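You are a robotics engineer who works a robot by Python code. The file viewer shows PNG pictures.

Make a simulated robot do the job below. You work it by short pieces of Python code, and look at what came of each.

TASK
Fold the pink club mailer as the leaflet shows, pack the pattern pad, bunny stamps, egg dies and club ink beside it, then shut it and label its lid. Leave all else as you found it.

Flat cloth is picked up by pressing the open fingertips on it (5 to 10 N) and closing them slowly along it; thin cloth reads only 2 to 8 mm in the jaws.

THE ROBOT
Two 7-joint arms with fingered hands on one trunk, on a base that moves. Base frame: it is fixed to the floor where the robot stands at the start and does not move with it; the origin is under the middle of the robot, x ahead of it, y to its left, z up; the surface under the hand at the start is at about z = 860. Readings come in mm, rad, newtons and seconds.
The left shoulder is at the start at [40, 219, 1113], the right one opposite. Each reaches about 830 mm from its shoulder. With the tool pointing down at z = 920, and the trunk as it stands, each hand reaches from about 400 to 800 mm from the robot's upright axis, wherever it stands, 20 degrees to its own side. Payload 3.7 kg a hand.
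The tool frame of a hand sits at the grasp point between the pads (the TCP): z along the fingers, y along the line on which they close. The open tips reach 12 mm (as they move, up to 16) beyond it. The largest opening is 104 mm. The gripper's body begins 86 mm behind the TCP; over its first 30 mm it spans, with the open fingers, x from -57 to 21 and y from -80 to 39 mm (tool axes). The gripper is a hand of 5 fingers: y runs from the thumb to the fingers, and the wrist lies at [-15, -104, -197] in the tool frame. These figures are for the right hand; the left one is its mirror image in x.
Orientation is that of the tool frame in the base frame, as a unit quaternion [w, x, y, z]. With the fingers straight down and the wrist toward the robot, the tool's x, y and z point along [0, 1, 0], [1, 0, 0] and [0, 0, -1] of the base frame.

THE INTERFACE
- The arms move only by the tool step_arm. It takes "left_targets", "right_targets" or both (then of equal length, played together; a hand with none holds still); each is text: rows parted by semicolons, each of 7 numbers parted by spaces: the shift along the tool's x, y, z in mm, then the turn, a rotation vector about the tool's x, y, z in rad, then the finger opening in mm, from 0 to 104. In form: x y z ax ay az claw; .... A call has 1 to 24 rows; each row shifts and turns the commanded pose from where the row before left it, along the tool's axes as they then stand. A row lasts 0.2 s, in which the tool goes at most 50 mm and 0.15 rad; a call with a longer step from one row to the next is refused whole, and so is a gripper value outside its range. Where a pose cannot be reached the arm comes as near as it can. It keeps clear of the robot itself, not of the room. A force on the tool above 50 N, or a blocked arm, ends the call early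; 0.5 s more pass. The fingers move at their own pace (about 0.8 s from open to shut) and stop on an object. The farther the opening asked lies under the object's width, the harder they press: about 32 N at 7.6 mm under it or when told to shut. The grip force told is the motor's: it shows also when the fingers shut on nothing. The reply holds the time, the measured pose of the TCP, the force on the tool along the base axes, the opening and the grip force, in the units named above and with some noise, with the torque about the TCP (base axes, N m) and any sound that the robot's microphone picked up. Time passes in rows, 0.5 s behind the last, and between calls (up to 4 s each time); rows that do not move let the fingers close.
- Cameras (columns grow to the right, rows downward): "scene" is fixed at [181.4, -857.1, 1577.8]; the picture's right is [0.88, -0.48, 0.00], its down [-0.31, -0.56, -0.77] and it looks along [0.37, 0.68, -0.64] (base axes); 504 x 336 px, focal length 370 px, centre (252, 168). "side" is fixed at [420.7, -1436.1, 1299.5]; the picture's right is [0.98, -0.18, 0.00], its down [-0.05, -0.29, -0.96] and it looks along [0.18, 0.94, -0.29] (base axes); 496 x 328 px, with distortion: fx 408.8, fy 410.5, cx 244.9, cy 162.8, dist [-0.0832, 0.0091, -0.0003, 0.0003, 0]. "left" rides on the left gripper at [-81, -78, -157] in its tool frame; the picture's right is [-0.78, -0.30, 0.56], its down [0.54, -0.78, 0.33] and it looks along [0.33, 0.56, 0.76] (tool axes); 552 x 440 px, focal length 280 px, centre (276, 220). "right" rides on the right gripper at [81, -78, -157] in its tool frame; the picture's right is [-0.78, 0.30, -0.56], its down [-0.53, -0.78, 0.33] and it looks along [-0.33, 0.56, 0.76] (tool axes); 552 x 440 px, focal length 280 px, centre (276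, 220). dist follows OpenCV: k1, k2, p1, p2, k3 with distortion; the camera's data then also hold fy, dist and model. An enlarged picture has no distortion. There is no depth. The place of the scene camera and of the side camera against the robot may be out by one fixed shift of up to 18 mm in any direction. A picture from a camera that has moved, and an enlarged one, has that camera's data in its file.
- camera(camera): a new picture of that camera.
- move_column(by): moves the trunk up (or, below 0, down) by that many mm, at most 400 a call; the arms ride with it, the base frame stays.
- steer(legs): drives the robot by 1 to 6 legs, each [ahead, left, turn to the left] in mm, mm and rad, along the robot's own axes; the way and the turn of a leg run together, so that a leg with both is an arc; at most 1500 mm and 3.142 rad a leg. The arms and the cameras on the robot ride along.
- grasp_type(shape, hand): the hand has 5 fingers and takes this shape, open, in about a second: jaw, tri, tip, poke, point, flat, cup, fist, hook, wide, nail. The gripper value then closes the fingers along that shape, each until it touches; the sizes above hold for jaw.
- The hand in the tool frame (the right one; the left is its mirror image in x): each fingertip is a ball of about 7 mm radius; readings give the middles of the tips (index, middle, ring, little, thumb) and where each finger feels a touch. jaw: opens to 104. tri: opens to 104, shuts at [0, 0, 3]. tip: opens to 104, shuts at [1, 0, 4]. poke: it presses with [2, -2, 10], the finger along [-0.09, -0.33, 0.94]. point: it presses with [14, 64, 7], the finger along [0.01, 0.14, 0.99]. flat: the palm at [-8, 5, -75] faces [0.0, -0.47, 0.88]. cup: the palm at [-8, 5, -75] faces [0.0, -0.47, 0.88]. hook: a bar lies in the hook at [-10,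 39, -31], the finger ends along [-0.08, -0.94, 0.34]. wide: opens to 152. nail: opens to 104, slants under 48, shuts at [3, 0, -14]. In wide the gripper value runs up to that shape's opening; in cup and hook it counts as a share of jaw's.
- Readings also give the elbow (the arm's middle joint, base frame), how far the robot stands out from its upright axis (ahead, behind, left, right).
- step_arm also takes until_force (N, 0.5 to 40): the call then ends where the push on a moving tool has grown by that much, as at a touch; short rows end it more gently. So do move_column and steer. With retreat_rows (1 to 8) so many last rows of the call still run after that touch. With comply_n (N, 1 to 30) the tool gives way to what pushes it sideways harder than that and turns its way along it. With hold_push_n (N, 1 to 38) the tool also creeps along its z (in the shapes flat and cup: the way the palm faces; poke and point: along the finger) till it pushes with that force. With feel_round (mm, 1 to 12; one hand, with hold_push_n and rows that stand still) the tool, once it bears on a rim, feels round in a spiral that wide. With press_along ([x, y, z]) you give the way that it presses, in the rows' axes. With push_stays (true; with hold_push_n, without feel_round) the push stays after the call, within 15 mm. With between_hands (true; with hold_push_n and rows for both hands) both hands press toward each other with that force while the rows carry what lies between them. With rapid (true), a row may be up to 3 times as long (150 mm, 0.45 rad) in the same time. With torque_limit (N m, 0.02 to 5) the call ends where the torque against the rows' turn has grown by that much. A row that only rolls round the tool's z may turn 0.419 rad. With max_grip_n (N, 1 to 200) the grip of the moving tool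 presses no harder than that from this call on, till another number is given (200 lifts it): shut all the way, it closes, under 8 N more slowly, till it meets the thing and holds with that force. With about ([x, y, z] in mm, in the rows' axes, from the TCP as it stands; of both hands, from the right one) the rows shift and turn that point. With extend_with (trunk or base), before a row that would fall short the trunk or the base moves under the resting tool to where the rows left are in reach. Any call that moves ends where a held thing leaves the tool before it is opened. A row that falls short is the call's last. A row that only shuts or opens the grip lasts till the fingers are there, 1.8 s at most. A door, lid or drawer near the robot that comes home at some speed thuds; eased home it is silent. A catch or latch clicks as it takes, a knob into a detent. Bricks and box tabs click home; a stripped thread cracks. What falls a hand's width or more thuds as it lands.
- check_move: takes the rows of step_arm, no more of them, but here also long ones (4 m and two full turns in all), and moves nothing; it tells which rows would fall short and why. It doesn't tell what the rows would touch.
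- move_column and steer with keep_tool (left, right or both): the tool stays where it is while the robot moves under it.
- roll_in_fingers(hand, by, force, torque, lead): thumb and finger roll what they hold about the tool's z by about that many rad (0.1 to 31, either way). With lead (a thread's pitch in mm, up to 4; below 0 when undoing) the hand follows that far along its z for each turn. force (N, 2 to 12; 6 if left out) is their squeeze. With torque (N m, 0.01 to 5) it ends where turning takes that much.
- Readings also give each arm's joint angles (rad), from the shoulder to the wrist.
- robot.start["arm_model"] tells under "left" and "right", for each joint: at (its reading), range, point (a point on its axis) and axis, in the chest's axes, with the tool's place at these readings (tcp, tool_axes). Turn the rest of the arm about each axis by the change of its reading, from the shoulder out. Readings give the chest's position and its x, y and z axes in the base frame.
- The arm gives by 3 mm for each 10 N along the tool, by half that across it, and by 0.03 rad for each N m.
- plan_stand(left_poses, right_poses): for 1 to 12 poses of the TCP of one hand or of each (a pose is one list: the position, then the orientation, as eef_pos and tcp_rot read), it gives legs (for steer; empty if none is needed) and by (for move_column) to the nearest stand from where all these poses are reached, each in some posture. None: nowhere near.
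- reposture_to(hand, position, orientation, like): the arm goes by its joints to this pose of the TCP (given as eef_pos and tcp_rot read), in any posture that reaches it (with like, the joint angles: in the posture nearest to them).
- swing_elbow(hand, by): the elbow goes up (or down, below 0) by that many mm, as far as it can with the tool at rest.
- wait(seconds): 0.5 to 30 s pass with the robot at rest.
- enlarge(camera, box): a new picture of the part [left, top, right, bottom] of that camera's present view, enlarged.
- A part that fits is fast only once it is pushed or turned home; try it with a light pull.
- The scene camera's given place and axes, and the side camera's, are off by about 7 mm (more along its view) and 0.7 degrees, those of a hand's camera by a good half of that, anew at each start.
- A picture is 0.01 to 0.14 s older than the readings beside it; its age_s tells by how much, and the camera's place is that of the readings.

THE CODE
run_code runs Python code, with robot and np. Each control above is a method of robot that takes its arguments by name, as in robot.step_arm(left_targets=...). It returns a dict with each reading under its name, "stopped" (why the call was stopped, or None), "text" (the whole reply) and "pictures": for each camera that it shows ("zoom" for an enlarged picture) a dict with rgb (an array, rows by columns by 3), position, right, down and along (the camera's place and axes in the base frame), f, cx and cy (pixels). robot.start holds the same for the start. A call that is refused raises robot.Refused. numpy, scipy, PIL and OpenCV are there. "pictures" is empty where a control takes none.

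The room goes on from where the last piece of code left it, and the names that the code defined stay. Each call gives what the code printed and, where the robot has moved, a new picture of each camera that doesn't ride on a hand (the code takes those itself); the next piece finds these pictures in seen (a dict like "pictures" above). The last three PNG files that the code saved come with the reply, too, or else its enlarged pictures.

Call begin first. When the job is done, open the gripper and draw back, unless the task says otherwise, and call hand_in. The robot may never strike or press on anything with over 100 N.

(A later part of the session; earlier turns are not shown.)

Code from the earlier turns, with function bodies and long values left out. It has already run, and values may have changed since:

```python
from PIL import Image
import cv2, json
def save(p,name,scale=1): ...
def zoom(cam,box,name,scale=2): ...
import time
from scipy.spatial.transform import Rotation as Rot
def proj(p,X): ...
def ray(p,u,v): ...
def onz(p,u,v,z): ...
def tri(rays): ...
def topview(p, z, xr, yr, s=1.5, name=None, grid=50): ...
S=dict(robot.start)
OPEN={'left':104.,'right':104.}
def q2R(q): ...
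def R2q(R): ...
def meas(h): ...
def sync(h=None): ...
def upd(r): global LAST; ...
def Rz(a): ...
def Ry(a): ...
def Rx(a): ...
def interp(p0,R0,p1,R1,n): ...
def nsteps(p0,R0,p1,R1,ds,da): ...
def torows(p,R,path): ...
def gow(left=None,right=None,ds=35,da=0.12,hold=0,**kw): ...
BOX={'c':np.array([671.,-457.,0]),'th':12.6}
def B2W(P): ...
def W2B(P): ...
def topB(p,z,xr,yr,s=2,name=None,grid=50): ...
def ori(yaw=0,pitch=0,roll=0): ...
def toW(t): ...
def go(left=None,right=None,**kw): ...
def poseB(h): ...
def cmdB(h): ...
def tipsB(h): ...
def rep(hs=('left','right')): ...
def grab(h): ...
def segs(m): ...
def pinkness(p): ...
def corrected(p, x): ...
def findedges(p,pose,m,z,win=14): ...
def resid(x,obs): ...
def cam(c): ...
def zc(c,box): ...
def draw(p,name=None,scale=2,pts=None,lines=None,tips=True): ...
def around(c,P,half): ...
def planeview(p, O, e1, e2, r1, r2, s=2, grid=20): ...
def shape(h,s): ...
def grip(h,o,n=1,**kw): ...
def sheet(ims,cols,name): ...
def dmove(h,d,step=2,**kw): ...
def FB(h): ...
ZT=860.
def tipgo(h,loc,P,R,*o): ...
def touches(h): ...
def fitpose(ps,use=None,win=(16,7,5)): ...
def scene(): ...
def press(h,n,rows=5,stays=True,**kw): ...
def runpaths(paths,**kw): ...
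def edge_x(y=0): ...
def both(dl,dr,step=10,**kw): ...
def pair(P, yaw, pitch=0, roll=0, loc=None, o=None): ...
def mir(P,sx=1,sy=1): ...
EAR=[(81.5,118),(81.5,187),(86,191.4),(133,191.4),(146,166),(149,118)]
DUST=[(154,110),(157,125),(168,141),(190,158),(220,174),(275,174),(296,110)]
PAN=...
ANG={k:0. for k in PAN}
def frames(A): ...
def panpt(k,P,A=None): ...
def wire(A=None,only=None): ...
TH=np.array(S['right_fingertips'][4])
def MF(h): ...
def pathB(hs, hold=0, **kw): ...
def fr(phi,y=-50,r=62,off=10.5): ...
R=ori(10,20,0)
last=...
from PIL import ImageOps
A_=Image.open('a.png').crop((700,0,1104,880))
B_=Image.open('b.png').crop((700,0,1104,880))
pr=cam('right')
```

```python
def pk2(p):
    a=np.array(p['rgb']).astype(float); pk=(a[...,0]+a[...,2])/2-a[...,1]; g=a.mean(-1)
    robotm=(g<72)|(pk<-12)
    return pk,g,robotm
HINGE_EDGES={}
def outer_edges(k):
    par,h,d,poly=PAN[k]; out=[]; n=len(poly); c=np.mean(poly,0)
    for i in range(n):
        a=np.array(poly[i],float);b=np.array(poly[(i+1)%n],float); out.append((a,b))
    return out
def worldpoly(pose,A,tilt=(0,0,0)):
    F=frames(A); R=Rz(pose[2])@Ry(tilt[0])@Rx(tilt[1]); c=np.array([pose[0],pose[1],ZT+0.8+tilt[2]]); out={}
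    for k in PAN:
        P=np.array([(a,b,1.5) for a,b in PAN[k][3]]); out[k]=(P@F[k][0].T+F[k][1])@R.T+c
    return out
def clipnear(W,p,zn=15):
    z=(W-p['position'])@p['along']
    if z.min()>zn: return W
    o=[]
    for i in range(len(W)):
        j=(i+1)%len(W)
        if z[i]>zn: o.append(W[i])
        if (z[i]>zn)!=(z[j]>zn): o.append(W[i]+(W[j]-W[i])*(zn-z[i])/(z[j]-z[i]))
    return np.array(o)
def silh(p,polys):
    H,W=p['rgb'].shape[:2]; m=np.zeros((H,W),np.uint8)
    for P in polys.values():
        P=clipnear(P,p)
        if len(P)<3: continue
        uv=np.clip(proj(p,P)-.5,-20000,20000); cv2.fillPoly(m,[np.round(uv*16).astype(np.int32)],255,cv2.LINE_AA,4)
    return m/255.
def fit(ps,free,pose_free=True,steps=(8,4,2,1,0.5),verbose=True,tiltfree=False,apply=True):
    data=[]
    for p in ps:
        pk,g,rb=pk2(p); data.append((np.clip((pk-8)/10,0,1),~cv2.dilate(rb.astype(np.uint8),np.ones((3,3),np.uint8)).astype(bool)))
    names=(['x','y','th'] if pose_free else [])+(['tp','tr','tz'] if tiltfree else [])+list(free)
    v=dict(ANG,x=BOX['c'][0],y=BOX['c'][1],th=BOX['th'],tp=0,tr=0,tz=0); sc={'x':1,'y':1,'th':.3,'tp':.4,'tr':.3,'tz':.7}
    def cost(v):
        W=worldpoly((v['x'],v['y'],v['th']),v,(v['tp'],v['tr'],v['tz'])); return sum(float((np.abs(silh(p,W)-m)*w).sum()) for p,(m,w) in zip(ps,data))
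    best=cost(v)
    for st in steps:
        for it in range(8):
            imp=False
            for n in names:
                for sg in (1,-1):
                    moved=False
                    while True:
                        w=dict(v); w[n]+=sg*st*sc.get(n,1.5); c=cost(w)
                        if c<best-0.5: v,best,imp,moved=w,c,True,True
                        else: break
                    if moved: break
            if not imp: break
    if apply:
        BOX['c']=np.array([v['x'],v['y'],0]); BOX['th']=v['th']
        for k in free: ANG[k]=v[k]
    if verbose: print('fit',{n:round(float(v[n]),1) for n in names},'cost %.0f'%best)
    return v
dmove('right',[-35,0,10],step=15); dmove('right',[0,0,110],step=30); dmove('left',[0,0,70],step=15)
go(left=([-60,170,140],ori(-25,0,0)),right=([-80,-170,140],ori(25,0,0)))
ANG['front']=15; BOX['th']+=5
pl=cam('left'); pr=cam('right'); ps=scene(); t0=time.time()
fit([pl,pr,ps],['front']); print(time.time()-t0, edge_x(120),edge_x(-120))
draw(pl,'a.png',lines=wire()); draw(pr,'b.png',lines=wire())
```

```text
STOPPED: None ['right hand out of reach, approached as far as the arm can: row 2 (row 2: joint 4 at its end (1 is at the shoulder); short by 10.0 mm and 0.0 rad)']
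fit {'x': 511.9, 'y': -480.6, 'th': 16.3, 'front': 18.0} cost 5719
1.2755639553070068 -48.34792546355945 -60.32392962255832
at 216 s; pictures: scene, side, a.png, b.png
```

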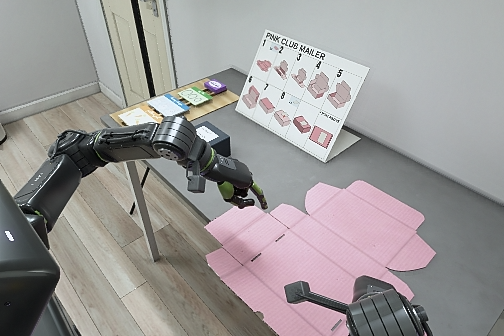

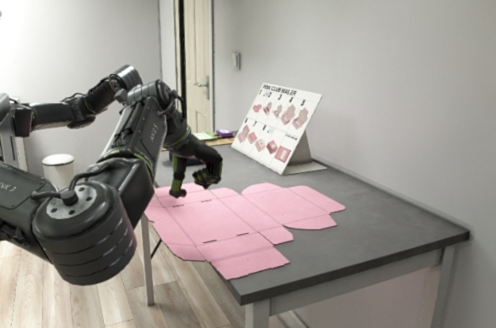

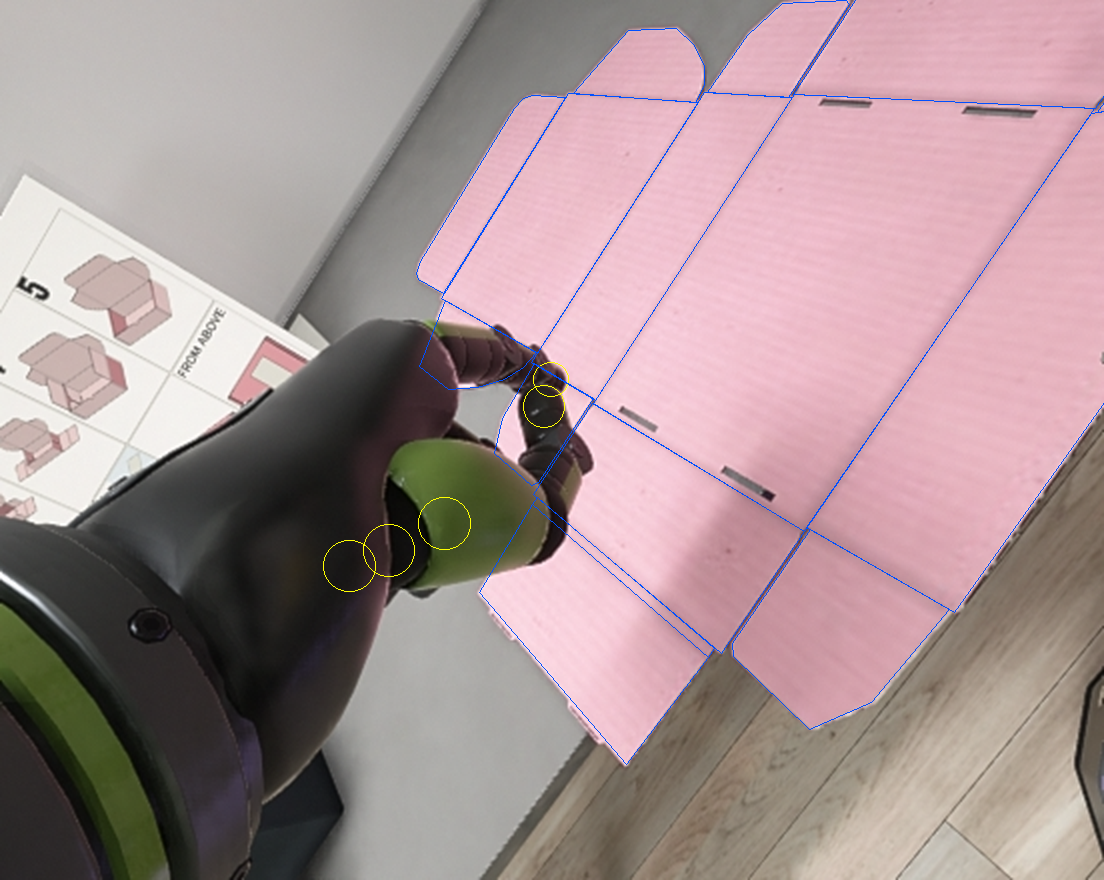

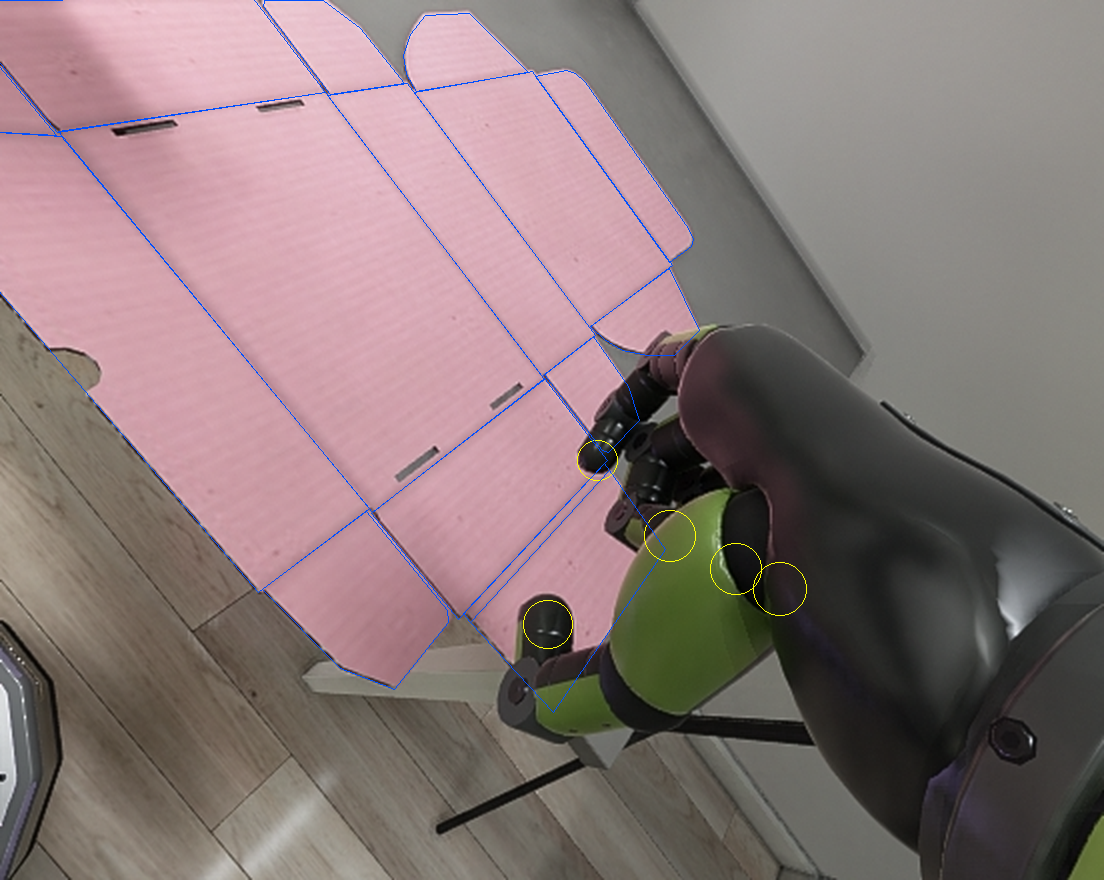

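```python
def robotB():
    x,y,h=S['robot x, y, heading']; return np.r_[W2B([x,y,0])[:2],np.degrees(h)-BOX['th']]
def drive(a,l=0,t=0,**kw):
    r=upd(robot.steer(legs=[[float(a),float(l),float(np.radians(t))]],**kw)); sync(); 
    if r['stopped']: print('STOP',r['stopped'])
    print('robot',robotB())
drive(-80)
shape('right','flat')
PTL=np.array([-14.,63,0]); PTR=np.array([14.,64,-1]); MR=np.array([-11.,105,-19]); ML=np.array([11.,106,-20])
RL=Ry(25)@ori(-85,0,0)
go(left=tipgo('left',PTL,[-32,12,90],RL),right=tipgo('right',MR,[-190,-18,90],ori(15,22,0)))
go(left=tipgo('left',PTL,[-32,12,13],RL),hold=1); press('left',18); rep('left'); print(tipsB('left'))
go(right=tipgo('right',MR,[-185,-18,5],ori(15,22,0)),ds=20)
go(right=tipgo('right',MR,fr(14,-18,56,10),ori(15,22,0)),ds=10,hold=2); rep(); print(tipsB('right'))
draw(cam('left'),'a.png',lines=wire()); draw(cam('right'),'b.png',lines=wire())
```

```text
robot [-607.3   35.3   -3.6]
STOPPED: None ['right hand out of reach, approached as far as the arm can: row 6 (row 6: joint 4 at its end (1 is at the shoulder); short by 21.0 mm and 0.052 rad)']
STOPPED: None ['left hand out of reach, approached as far as the arm can: row 4 (row 4: joint 4 at its end (1 is at the shoulder); short by 8.0 mm and 0.035 rad)']
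left tcp [-28.2  79.8   2.4] err [0. 0. 0.] ang 0.0 F [ 3.1  5.1 13.3] w 0.0 g 0.1
  >> left_mean force: [0.76, 2.34, 7.55] | left_still pressing with: 18 | left_touch: [[-12.9, 72.0, 3.0], -, -, -, -] | right_mean force: [0.12, -0.08, 0.07]
[[-34.7  12.8  10.1]
 [  2.8  91.1  51.8]
 [ 19.6  93.8  49.5]
 [ 31.3  95.1  48.8]
 [-29.2  48.3  33.6]]
STOPPED: None ['right hand out of reach, approached as far as the arm can: row 1 (row 1: joint 4 at its end (1 is at the shoulder); short by 15.0 mm and 0.017 rad)']
STOPPED: None ['right hand out of reach, approached as far as the arm can: row 2 (row 2: joint 4 at its end (1 is at the shoulder); short by 10.0 mm and 0.017 rad)']
left tcp [-27.7  76.9   2.9] err [0. 0. 0.] ang 0.0 F [ 0.5  1.  16.7] w 0.0 g 0.0
right tcp [-222.8  -91.1   76.1] err [0. 0. 0.] ang 0.0 F [-0.1  1.3 -0.4] w 0.0 g 0.1
  >> left_still pressing with: 18 | left_touch: [[-11.0, 70.2, 4.2], -, -, -, -] | right hand out of reach, approached as far as the arm can: row 2 (row 2: joint 4 at its end (1 is at the shoulder); short by 10.0 mm and 0.017 rad)
[[-142.   -52.1  119.3]
 [-124.9  -70.6  117. ]
 [-127.3  -93.1  120.1]
 [-141.8 -121.   127.1]
 [-192.6  -37.9  133. ]]
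at 226 s; pictures: scene, side, a.png, b.png
```

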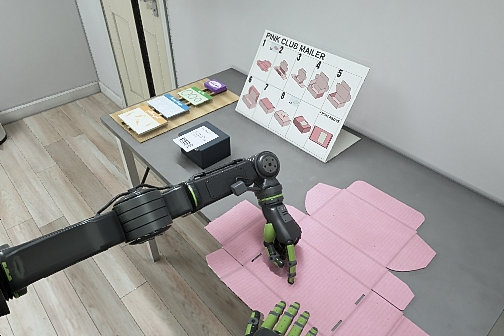

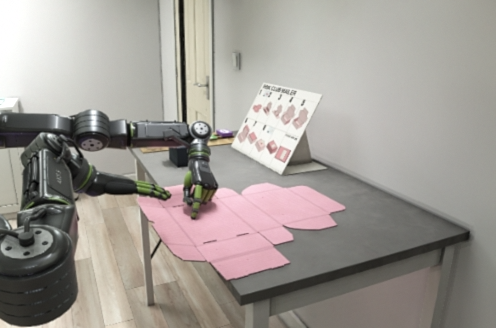

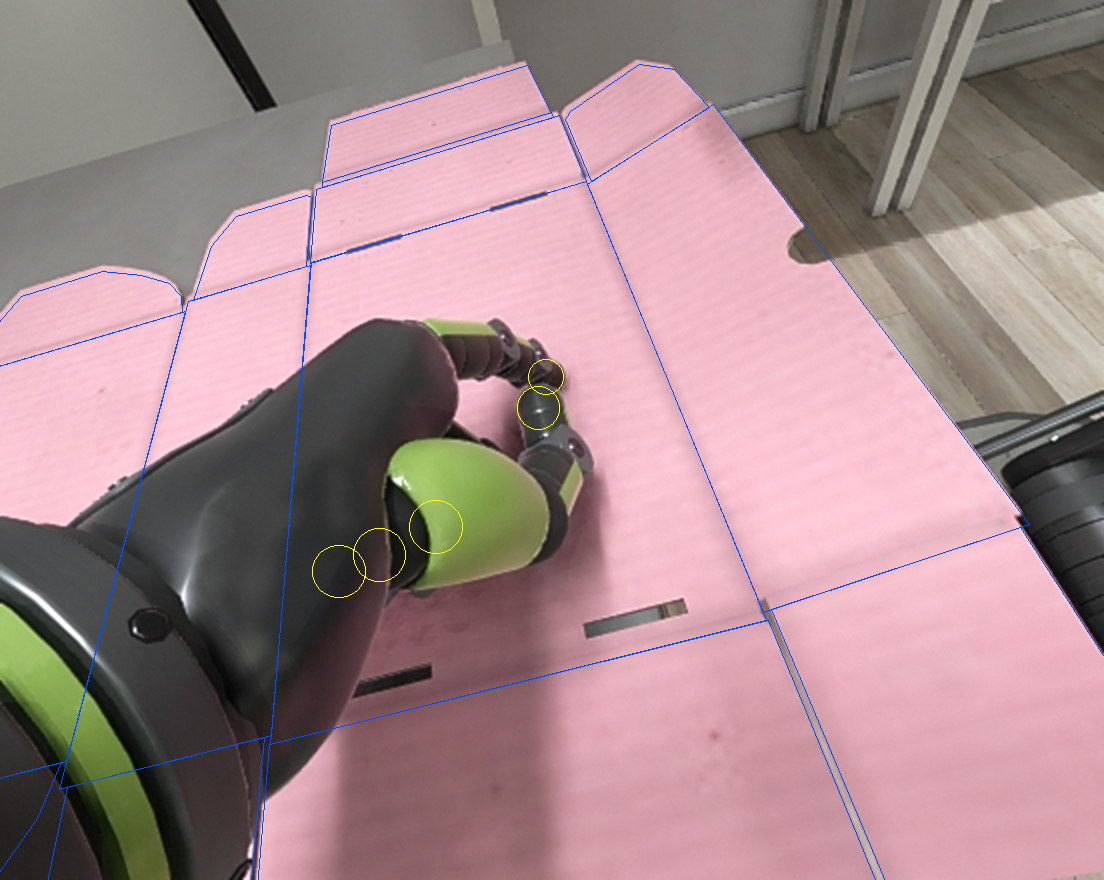

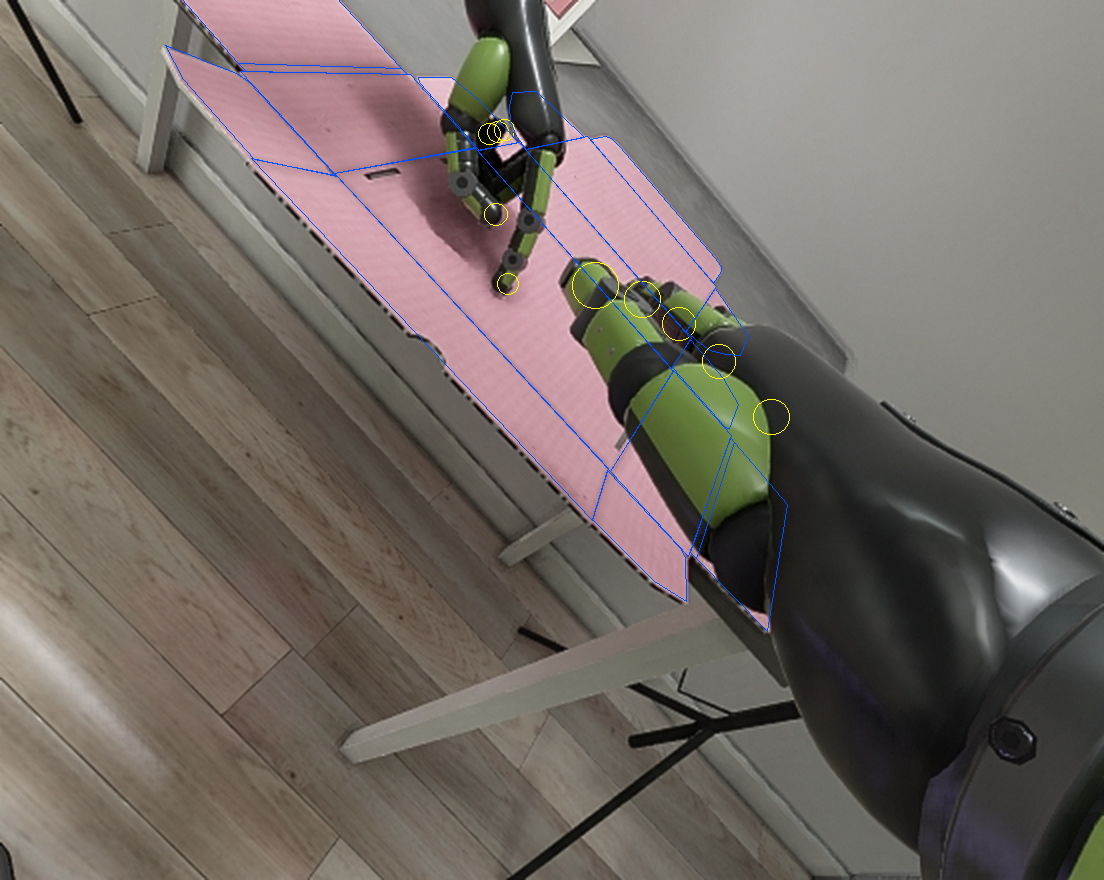

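```python
class Short(Exception): pass
_rp=runpaths
def runpaths(paths,soft=False,**kw):
    r=_rp(paths,**kw)
    if r.get('bad') and not soft and not ('as much as was asked' in str(r['stopped'])): raise Short(str(r['stopped']))
    return r
AM={h:{k:np.array(v,float) for k,v in robot.start['arm_model'][h].items()} for h in ('left','right')}
def rodr(a,t):
    K=np.array([[0,-a[2],a[1]],[a[2],0,-a[0]],[-a[1],a[0],0]]); return np.eye(3)+np.sin(t)*K+(1-np.cos(t))*K@K
def fk(h,q):
    m=AM[h]; R=np.eye(3); t=np.zeros(3); pts=[];axs=[]
    for i in range(7):
        a=m['axis'][i]/np.linalg.norm(m['axis'][i]); p=m['point'][i]; pts.append(R@p+t); axs.append(R@a)
        Ri=rodr(a,q[i]-m['at'][i]); t=R@(p-Ri@p)+t; R=R@Ri
    return R@m['tcp']+t,R@m['tool_axes'].T,np.array(pts),np.array(axs)
def chest(stand=None):
    if stand is None: return np.array(S['chest position']),np.array(S['chest axes']).T
    x,y,t,z=stand; return B2W([x,y,z]),Rz(BOX['th']+t)
def ik(h,pB,RB,q0,stand=None,iters=60):
    c,C=chest(stand); p=C.T@(B2W(pB)-c); R=C.T@Rz(BOX['th'])@RB; q=np.array(q0,float); lo,hi=AM[h]['range'].T; lo=lo+.04; hi=hi-.04
    for it in range(iters):
        P,Rr,pts,axs=fk(h,q); e=np.r_[(p-P)/200,Rot.from_matrix(R@Rr.T).as_rotvec()]
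        if np.linalg.norm(e)<2e-3: break
        J=np.r_[np.cross(axs,P-pts).T/200,axs.T]; w=np.ones(7)
        for _ in range(2):
            Jw=J*w; dq=w*(Jw.T@np.linalg.solve(Jw@Jw.T+2e-3*np.eye(6),e))
            bad=((q+dq<lo)&(dq<0))|((q+dq>hi)&(dq>0))
            if not bad.any(): break
            w[bad]=0.02
        q=np.clip(q+dq*min(1,0.3/max(1e-9,np.abs(dq).max())),lo,hi)
    P,Rr,pts,axs=fk(h,q); err=np.linalg.norm(np.r_[(p-P)/200,Rot.from_matrix(R@Rr.T).as_rotvec()])
    return q,err,W2B(pts@C.T+c)
QN=np.array([1.35,0.74,-1.09,1.83,0.94,-1.57,0.94])
def reach(h,poses,stand=None,q0=None,show=True):
    q=np.array(S[h+'_joint angles']) if q0 is None else q0; ok=True
    for t in poses:
        q,e,pts=ik(h,t[0],t[1],q,stand,100); ok&=e<0.01
        if show: print('  ',h,'OK ' if e<0.01 else 'BAD %.2f'%e,np.round(q,2).tolist(),'elbow',pts[3].round(),'wrist',pts[5].round())
    return ok
for h in ('left','right'):
    P,R,_,_=fk(h,S[h+'_joint angles']); c,C=chest(); print(C@P+c,S[h+'_eef_pos'])
for st in [(-560,0,0,350),(-540,0,0,360),(-580,0,0,330)]:
    print(st); reach('left',[tipgo('left',PTL,[-32,12,10],RL)],st)
    reach('right',[tipgo('right',MR,[-180,-18,5],ori(25,18,0)),tipgo('right',MR,fr(90,-18),ori(25,18,0)),tipgo('right',MR,fr(130,-18),ori(25,0,0))],st)
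```

```text
[ 460.2 -413.8  863.3] [463.7, -414.5, 862.9]
[ 320.9 -629.6  936.9] [323.5, -630.4, 936.1]
(-560, 0, 0, 350)
   left OK  [1.25, -0.02, -0.8, 0.11, 1.44, -1.61, -1.3] elbow [-217.  198.  265.] wrist [ 64. 181. 183.]
   right OK  [0.61, 0.74, -1.75, 2.32, -0.47, -1.27, 1.44] elbow [-384. -419.  147.] wrist [-409. -129.  110.]
   right OK  [0.87, 0.75, -1.6, 2.29, -0.07, -1.19, 1.33] elbow [-336. -421.  192.] wrist [-318. -129.  168.]
   right OK  [1.13, 0.67, -1.52, 2.14, 0.59, -1.26, 1.12] elbow [-285. -399.  241.] wrist [-235. -110.  234.]
(-540, 0, 0, 360)
   left BAD 0.05 [1.23, -0.03, -0.8, 0.09, 1.45, -1.63, -1.32] elbow [-199.  195.  269.] wrist [ 79. 180. 177.]
   right OK  [0.56, 0.74, -1.8, 2.32, -0.55, -1.3, 1.46] elbow [-373. -418.  149.] wrist [-409. -129.  110.]
   right OK  [0.82, 0.75, -1.63, 2.32, -0.15, -1.22, 1.36] elbow [-324. -421.  193.] wrist [-318. -129.  168.]
   right OK  [1.09, 0.67, -1.53, 2.19, 0.53, -1.28, 1.16] elbow [-271. -401.  241.] wrist [-235. -110.  234.]
(-580, 0, 0, 330)
   left BAD 0.05 [1.26, 0.01, -0.79, 0.2, 1.44, -1.62, -1.23] elbow [-236.  208.  249.] wrist [ 50. 183. 187.]
   right OK  [0.67, 0.75, -1.71, 2.35, -0.36, -1.27, 1.4] elbow [-392. -421.  137.] wrist [-409. -129.  110.]
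   right OK  [0.93, 0.75, -1.56, 2.28, 0.03, -1.18, 1.3] elbow [-346. -421.  184.] wrist [-318. -129.  168.]
   right OK  [1.19, 0.66, -1.49, 2.1, 0.68, -1.25, 1.08] elbow [-297. -397.  236.] wrist [-235. -110.  234.]
at 226 s; pictures: none, as the robot has not moved
```

```python
def column(by,**kw):
    r=upd(robot.move_column(by=float(by),**kw)); sync()
    if r['stopped']: print('STOP',r['stopped'])
    print('chest z',S['chest position'][2]-ZT)
def standat(x,y,t,**kw):
    rx,ry,rt=robotB(); d=Rz(-rt)@np.array([x-rx,y-ry,0]); legs=[]
    if np.linalg.norm(d)>3: legs.append([float(d[0]),float(d[1]),0.])
    if abs(t-rt)>0.7: legs.append([0.,0.,float(np.radians(t-rt))])
    if legs:
        r=upd(robot.steer(legs=legs,**kw)); sync()
        if r['stopped']: print('STOP',r['stopped'])
    print('robot',robotB())
sync('left'); dmove('left',[0,0,15],step=8)
column(90)
standat(-535,15,0)
RL=Ry(20)@ori(-82,0,0)
go(left=tipgo('left',PTL,[-30,12,70],RL)); 
go(right=tipgo('right',MR,[-180,-18,130],ori(25,18,0)))
go(left=tipgo('left',PTL,[-30,12,12],RL),hold=1); press('left',18); rep('left'); print(tipsB('left'))
go(right=tipgo('right',MR,[-178,-18,5],ori(25,18,0)),ds=20)
go(right=tipgo('right',MR,fr(12,-18,56,10),ori(25,18,0)),ds=10,hold=2); rep(); print(tipsB('right'))
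draw(cam('left'),'a.png',lines=wire()); draw(cam('right'),'b.png',lines=wire())
```

```text
chest z 336.0999999999999
robot [-534.8   12.7   -0.2]
STOPPED: None ['right hand out of reach, approached as far as the arm can: row 1 (row 1: joint 4 at its end (1 is at the shoulder); short by 31.0 mm and 0.017 rad)']
Traceback (most recent call last):
  File "code35", line 19, in <module>
    go(right=tipgo('right',MR,[-180,-18,130],ori(25,18,0)))
    ~~^^^^^^^^^^^^^^^^^^^^^^^^^^^^^^^^^^^^^^^^^^^^^^^^^^^^^
  File "code8", line 6, in go
    def go(left=None,right=None,**kw): return gow(toW(left),toW(right),**kw)
                                              ~~~^^^^^^^^^^^^^^^^^^^^^^^^^^^
  File "code5", line 55, in gow
    return runpaths(paths,**kw)
  File "code34", line 6, in runpaths
    if r.get('bad') and not soft and not ('as much as was asked' in str(r['stopped'])): raise Short(str(r['stopped']))
                                                                                        ^^^^^^^^^^^^^^^^^^^^^^^^^^^^^^
Short: None
at 233 s; pictures: scene, side
```

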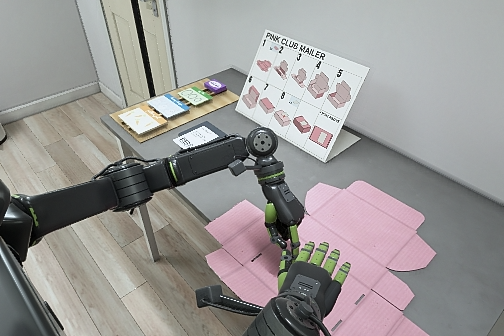

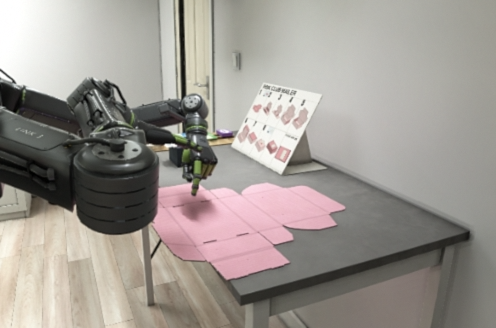

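```python
print(tipsB('right')[1],S['trunk travel left (down, up)'])
Rr=ori(30,15,0)
W=[tipgo('right',MR,[-100,-50,120],Rr),tipgo('right',MR,[-172,-18,45],Rr),tipgo('right',MR,[-172,-18,3],Rr),tipgo('right',MR,fr(12,-18,56,10),Rr)]
if reach('right',W):
    for t in W[:1]: go(right=t,ds=25)
    go(left=tipgo('left',PTL,[-30,12,12],RL),hold=1); press('left',18); rep('left'); print(tipsB('left'))
    for t in W[1:]: go(right=t,ds=15,hold=1)
    rep(); print(tipsB('right'))
    draw(cam('left'),'a.png',lines=wire()); draw(cam('right'),'b.png',lines=wire())
```

```text
[-46.6 -59.8 205.9] [-432.0, 39.0]
   right BAD 0.15 [0.89, 1.03, -1.32, 2.47, 0.4, -1.07, 1.03] elbow [-350. -468.  226.] wrist [-278. -183.  231.]
   right BAD 0.15 [0.49, 0.88, -1.52, 2.47, -0.3, -1.19, 1.19] elbow [-388. -437.  144.] wrist [-373. -144.  137.]
   right OK  [0.44, 0.89, -1.55, 2.45, -0.37, -1.15, 1.22] elbow [-399. -438.  140.] wrist [-385. -146.  121.]
   right OK  [0.53, 0.88, -1.5, 2.38, -0.25, -1.09, 1.2] elbow [-381. -436.  148.] wrist [-349. -146.  121.]
at 233 s; pictures: none, as the robot has not moved
```

```python
def margin(h,poses,stand):
    q=QN.copy(); m=9
    for t in poses:
        q,e,pts=ik(h,t[0],t[1],q,stand,50)
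        if e>0.01: return -e
        lo,hi=AM[h]['range'].T; mm=np.minimum(q-lo,hi-q); mm[3]=min((q[3]-0.035)*0.4,(2.513-q[3])*1.5); m=min(m,mm.min())
    return m
def findstand(P,xs,ys,ts=(0,),zs=(340,)):
    out=[]
    for x in xs:
        for y in ys:
            for t in ts:
                for z in zs:
                    out.append((round(min(margin(h,L,(x,y,t,z)) for h,L in P.items()),2),x,y,t,z))
    out.sort(reverse=True); print(out[:6]); return out[0]
RL=Ry(18)@ori(-78,0,0)
PL=[tipgo('left',PTL,[-30,12,10],RL)]
W=[tipgo('right',MR,[-110,-50,100],Rr),tipgo('right',MR,[-172,-18,45],Rr),tipgo('right',MR,[-172,-18,3],Rr),tipgo('right',MR,fr(90,-18,56,10),Rr)]
t0=time.time(); findstand({'left':PL,'right':W},(-540,-570,-600),(-60,0,60),(0,-12,-24),(300,360)); print(time.time()-t0)
```

```text
[(np.float64(0.53), -570, -60, -24, 360), (np.float64(0.5), -570, 0, -24, 360), (np.float64(0.5), -600, -60, -24, 300), (np.float64(0.48), -540, -60, -24, 360), (np.float64(0.47), -600, 0, -24, 360), (np.float64(0.46), -570, 60, -24, 360)]
1.8426010608673096
at 233 s; pictures: none, as the robot has not moved
```

```python
column(20); standat(-575,0,-18)
go(right=tipgo('right',MR,[-110,-150,130],Rr),left=tipgo('left',PTL,[-30,12,70],RL))
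go(left=tipgo('left',PTL,[-30,12,12],RL),hold=1); press('left',18); rep('left'); print(tipsB('left'))
go(right=tipgo('right',MR,[-172,-40,70],Rr),ds=25)
go(right=tipgo('right',MR,[-172,-18,3],Rr),ds=20)
go(right=tipgo('right',MR,fr(12,-18,56,10),Rr),ds=10,hold=2)
rep(); print(tipsB('right'))
draw(cam('left'),'a.png',lines=wire()); draw(cam('right'),'b.png',lines=wire())
```

```text
chest z 354.70000000000005
robot [-571.2   -1.6  -17.6]
left tcp [-26.7  76.4   4.6] err [0. 0. 0.] ang 0.0 F [ 0.   4.4 15.8] w 0.0 g 0.0
  >> left_mean force: [-0.86, 3.9, 11.35] | left_still pressing with: 18 | left_touch: [[-13.1, 70.2, 4.4], -, -, -, -] | right_mean force: [0.1, -0.08, -0.11]
[[-28.2  10.4   9.6]
 [ -2.4  88.7  57.4]
 [ 14.2  92.8  57.1]
 [ 25.8  95.1  57.8]
 [-28.5  44.   34.8]]
left tcp [-26.8  73.    5.1] err [-0.2 -3.4  0.5] ang 0.5 F [-2.6  1.6 17.9] w 0.0 g 0.1
right tcp [-223.5  -57.   -42.6] err [ 1.5 -0.3 -0.4] ang 0.3 F [-0.8 -0.4 -0.9] w 0.0 g 0.0
  >> left_mean force: [-2.28, 1.23, 18.14] | left_still pressing with: 18 | left_touch: [[-11.0, 68.1, 5.2], -, -, -, -] | right_mean force: [-0.29, -0.57, -1.04] | right_touch: [-, -, [-32.7, 84.0, -47.4], -, -]
[[-154.5   -4.1    5.9]
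 [-133.9  -18.6    4. ]
 [-131.4  -41.4    4.4]
 [-140.5  -71.8   11.8]
 [-207.5   -1.1   17.3]]
at 246 s; pictures: scene, side, a.png, b.png
```

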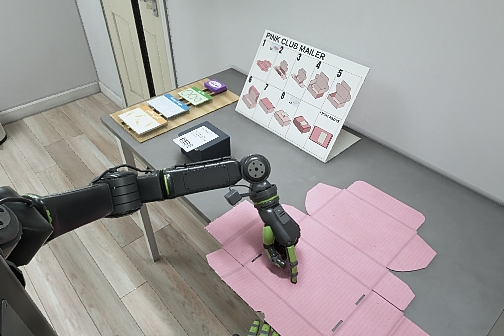

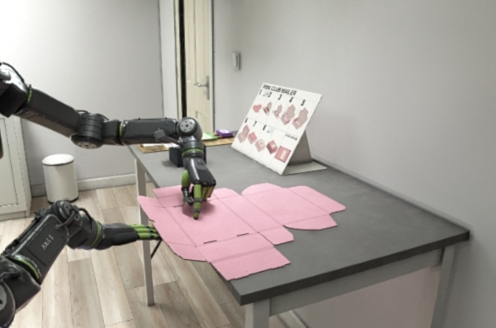

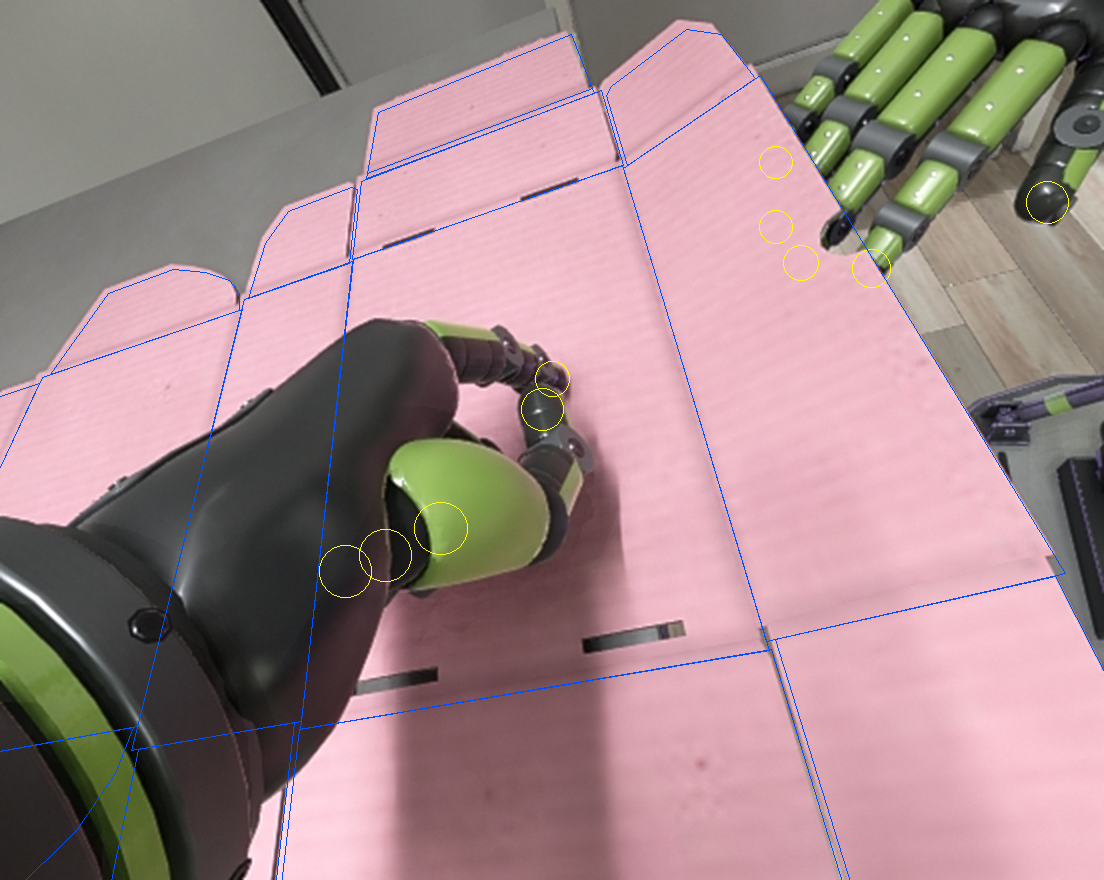

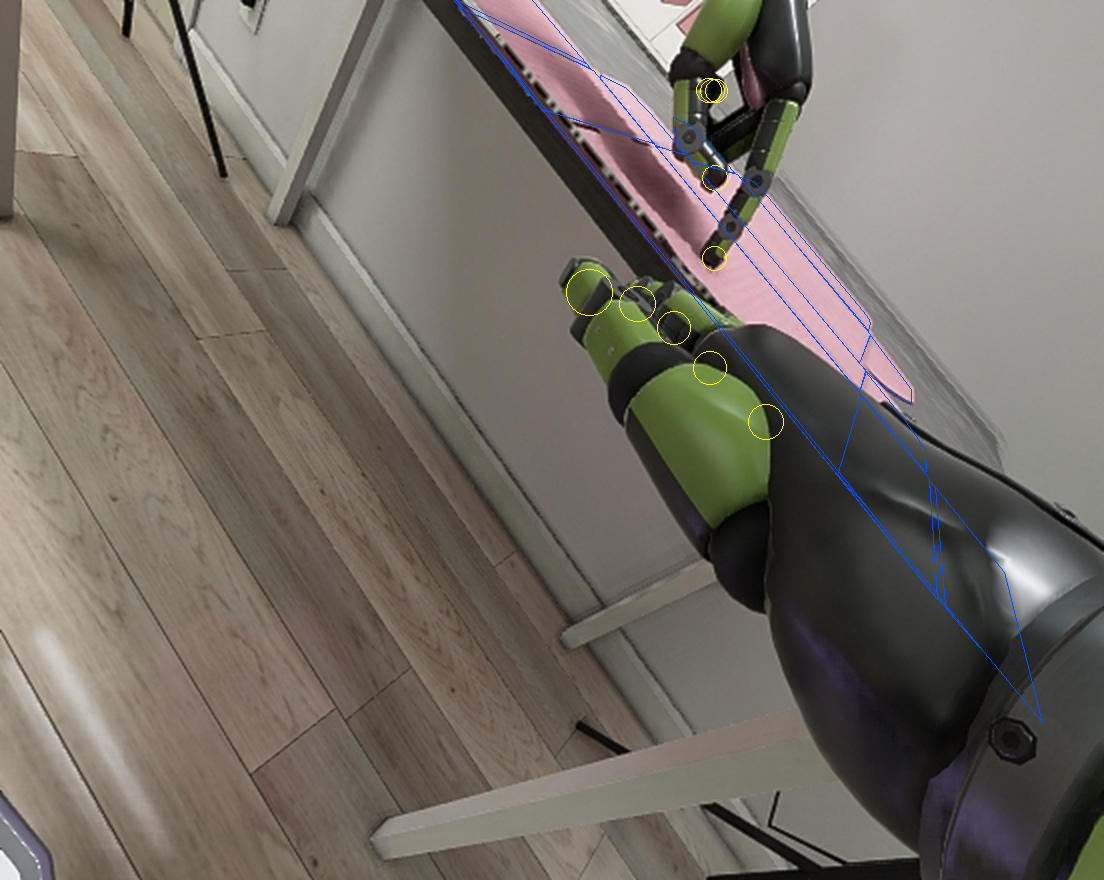

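```python
def arcF(a0,a1,hold=4,r=56,y=-12,Rf=None,step=6):
    n=max(1,int(np.ceil(abs(a1-a0)/step)))
    return pathB({'right':[tipgo('right',MR,fr(a,y,r,10),Rf(a) if Rf else Rr) for a in np.linspace(a0,a1,n+1)[1:]]},hold=hold)
last=12; ims=[]
for phi in (30,50,70,90):
    arcF(last,phi); last=phi; ANG['front']=phi
    F=MF('right'); print(phi,F.round(2).tolist(),'|F| %.1f'%np.linalg.norm(F),tipsB('right')[1],LAST.get('right_touch'),MF('left'))
    pl=cam('left'); pr=cam('right'); fit([pl,pr],['front'],apply=False,steps=(4,2,1)); ims.append(draw(pl,lines=wire(),scale=1.2))
sheet(ims,2,'a.png')
```

```text
30 [-0.92, -0.85, -3.11] |F| 3.4 [-130.2  -13.1   19.6] [None, None, [-33.4, 88.0, -43.4], None, None] [-2.2  2.2 17.8]
fit {'x': 511.9, 'y': -483.6, 'th': 16.3, 'front': 40.5} cost 8276
50 [-2.6, -0.37, -4.27] |F| 5.0 [-121.5  -10.5   35.3] [None, None, [-36.9, 103.3, -21.0], None, None] [-0.9  1.  17.8]
fit {'x': 515.9, 'y': -482.6, 'th': 16.9, 'front': 50.0} cost 4419
70 [-3.19, -0.19, -1.48] |F| 3.5 [-106.5  -10.3   54.1] [None, None, [-37.0, 107.7, -28.8], None, None] [-0.1  0.5 17.4]
fit {'x': 523.9, 'y': -481.6, 'th': 16.3, 'front': 70.0} cost 5545
90 [-3.52, 0.76, -0.14] |F| 3.6 [-88.3  -9.5  60.3] [None, None, [-37.4, 104.8, -22.9], None, None] [ 0.2 -0.2 17.3]
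fit {'x': 515.9, 'y': -476.6, 'th': 16.3, 'front': 90.0} cost 4647
at 254 s; pictures: scene, side, a.png
```

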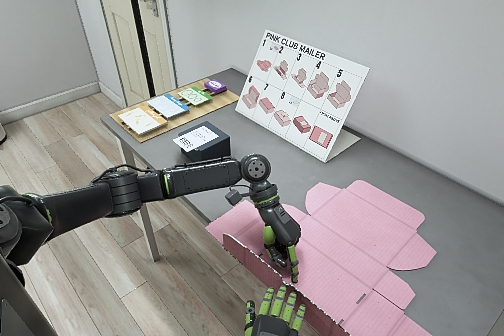

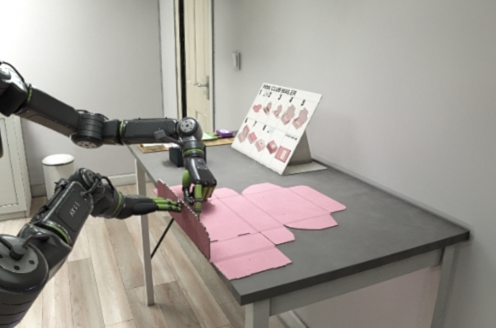

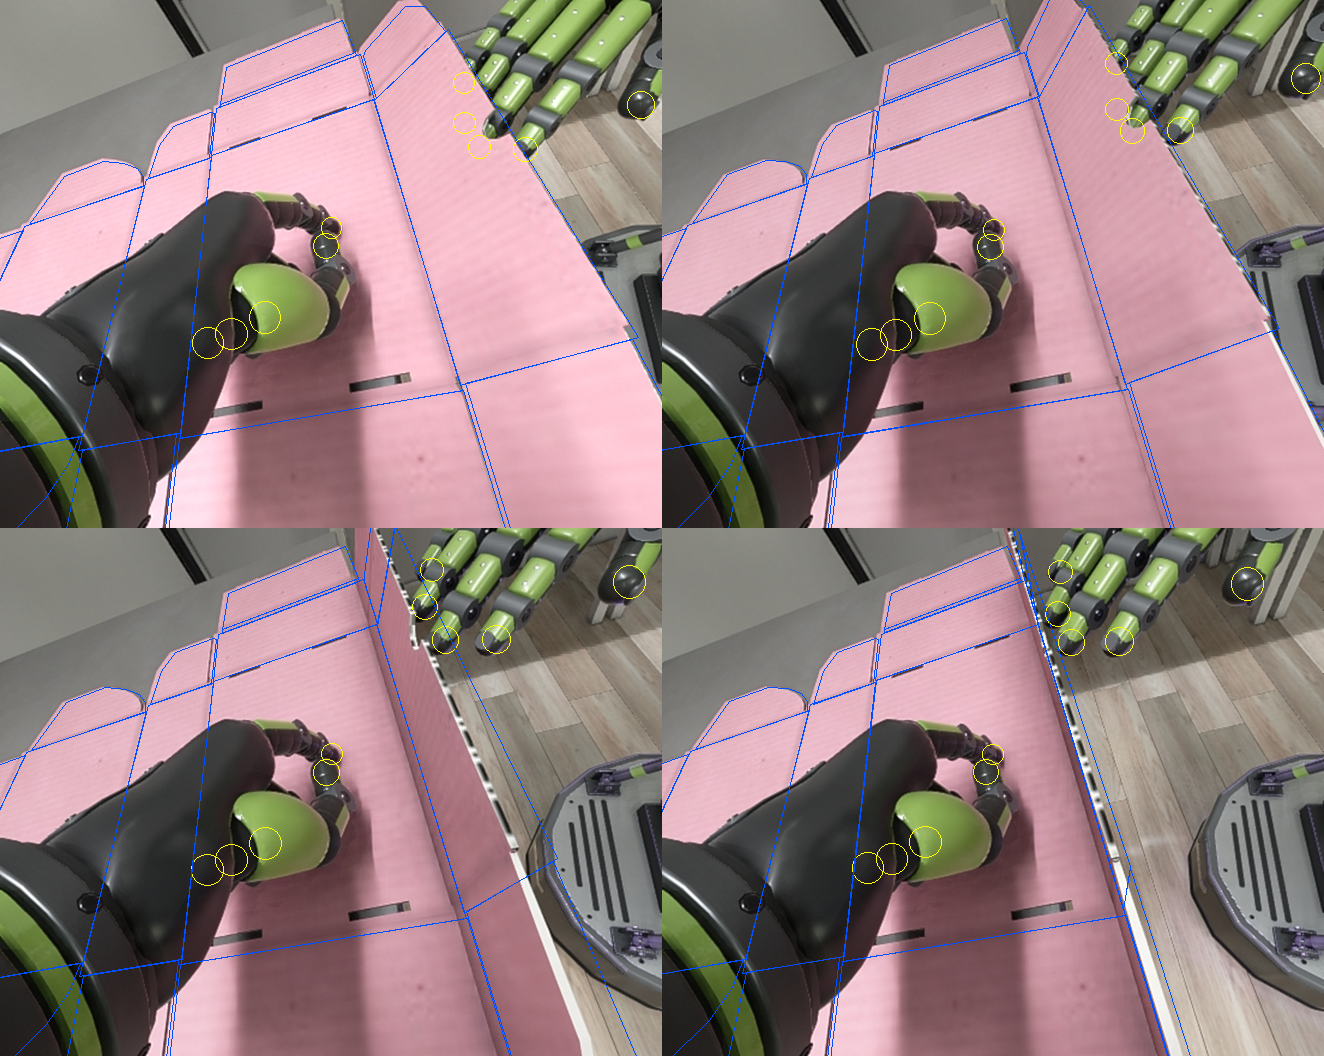

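```python
def scene(): return zc('scene',[180,140,470,336])
def side(): return zc('side',[100,130,370,310])
for a0,a1 in ((90,80),(80,70),(70,60),(60,35)):
    arcF(a0,a1); F=MF('right'); print(a1,F.round(2).tolist(),LAST.get('right_touch'))
pl=cam('left'); ps=scene(); ANG['front']=60
fit([pl,ps],['front'],steps=(4,2,1,.5)); draw(ps,'a.png',lines=wire()); draw(pl,'b.png',lines=wire())
```

```text
80 [-2.24, 1.19, 0.82] [None, None, [-38.3, 105.5, -24.9], None, None]
70 [-1.2, 0.02, -0.27] [None, None, [-36.6, 103.5, -20.2], None, None]
60 [-0.26, 0.09, -0.13] None
35 [0.0, 0.05, 0.13] None
fit {'x': 515.9, 'y': -480.1, 'th': 16.3, 'front': 60.0} cost 6215
at 261 s; pictures: scene, side, a.png, b.png
```

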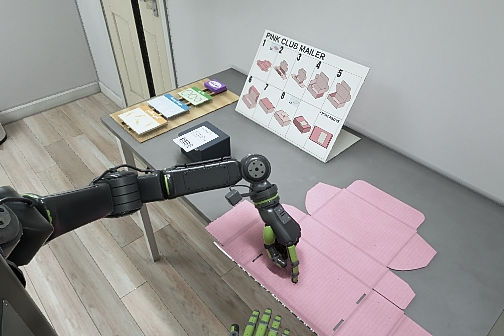

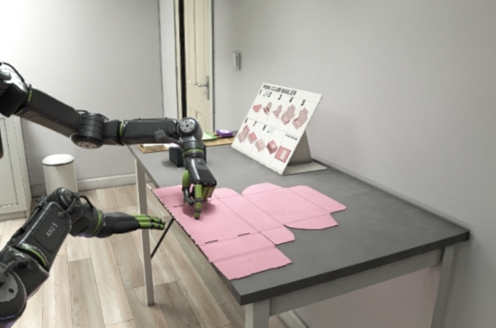

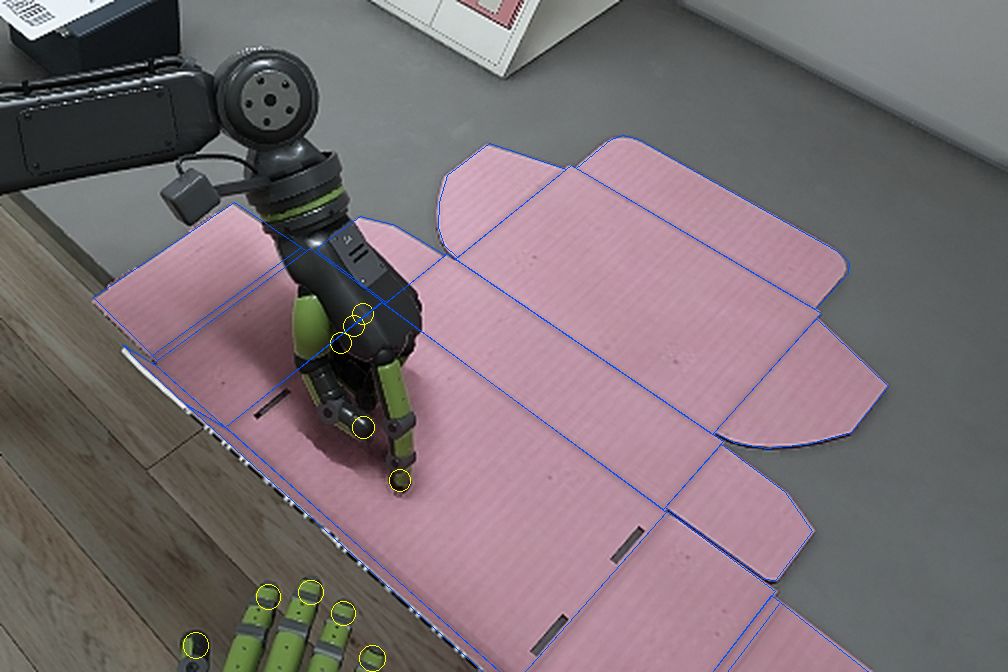

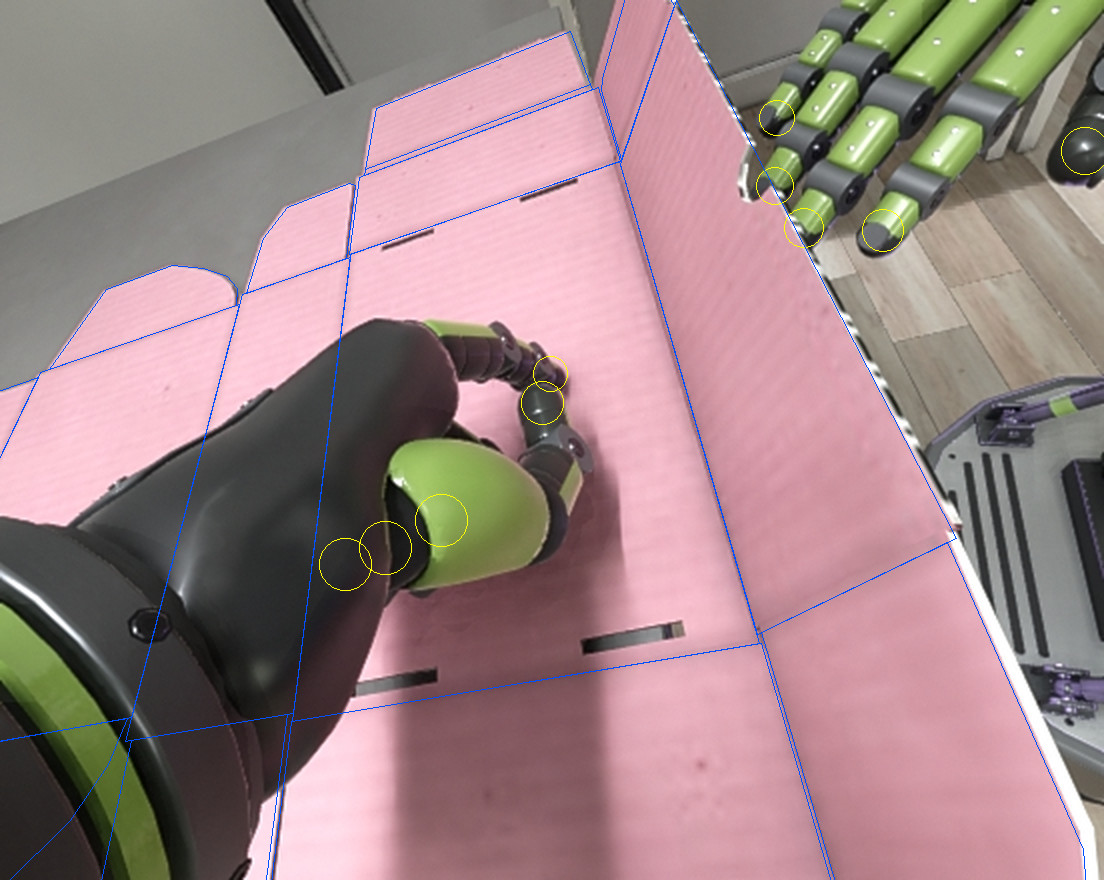

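```python
def hold_at(h,loc,P,R,n=16,up=25):
    sync(h); dmove(h,[0,0,up],step=12)
    go(**{h:tipgo(h,loc,[P[0],P[1],11+up],R)}); go(**{h:tipgo(h,loc,[P[0],P[1],11],R)},ds=12,hold=1); press(h,n)
hold_at('left',PTL,[-14,8],RL); rep('left')
Rf=lambda a: ori(30-max(0,a-90)*0.3,15-max(0,a-90)*0.5,0)
arcF(35,90,Rf=Rf,y=-18)
for a0,a1 in ((90,105),(105,119)):
    arcF(a0,a1,Rf=Rf,y=-18); F=MF('right'); print(a1,F.round(2).tolist(),LAST.get('right_touch'),LAST.get('left_touch'))
ps=scene(); ANG['front']=122; fit([ps],['front'],pose_free=False,steps=(4,2,1,.5)); draw(ps,'a.png',lines=wire())
arcF(119,70,Rf=Rf,y=-18)
pl=cam('left'); ps=scene(); ANG['front']=88
fit([pl,ps],['front'],steps=(4,2,1,.5)); draw(ps,'b.png',lines=wire()); draw(pl,'c.png',lines=wire())
```

```text
left tcp [-15.2  75.2   9.8] err [0. 0. 0.] ang 0.0 F [-2.7  3.2 17.3] w 0.0 g 0.1
  >> left_mean force: [-2.48, 3.59, 16.89] | left_still pressing with: 16 | left_touch: [[-11.4, 70.2, 4.6], -, -, -, -] | right_mean force: [0.07, 0.22, 0.01]
105 [-3.49, 0.45, -0.82] [None, [-15.1, 114.0, -17.8], [-36.7, 105.6, -23.4], None, None] [[-9.4, 69.7, 4.3], None, None, None, None]
119 [-3.75, -0.05, 0.76] [None, [-14.0, 114.2, -19.4], None, None, None] [[-9.0, 68.3, 4.8], None, None, None, None]
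fit {'front': 122.0} cost 854
fit {'x': 513.9, 'y': -483.6, 'th': 17.5, 'front': 88.0} cost 5820
at 275 s; pictures: scene, side, a.png, b.png, c.png
```

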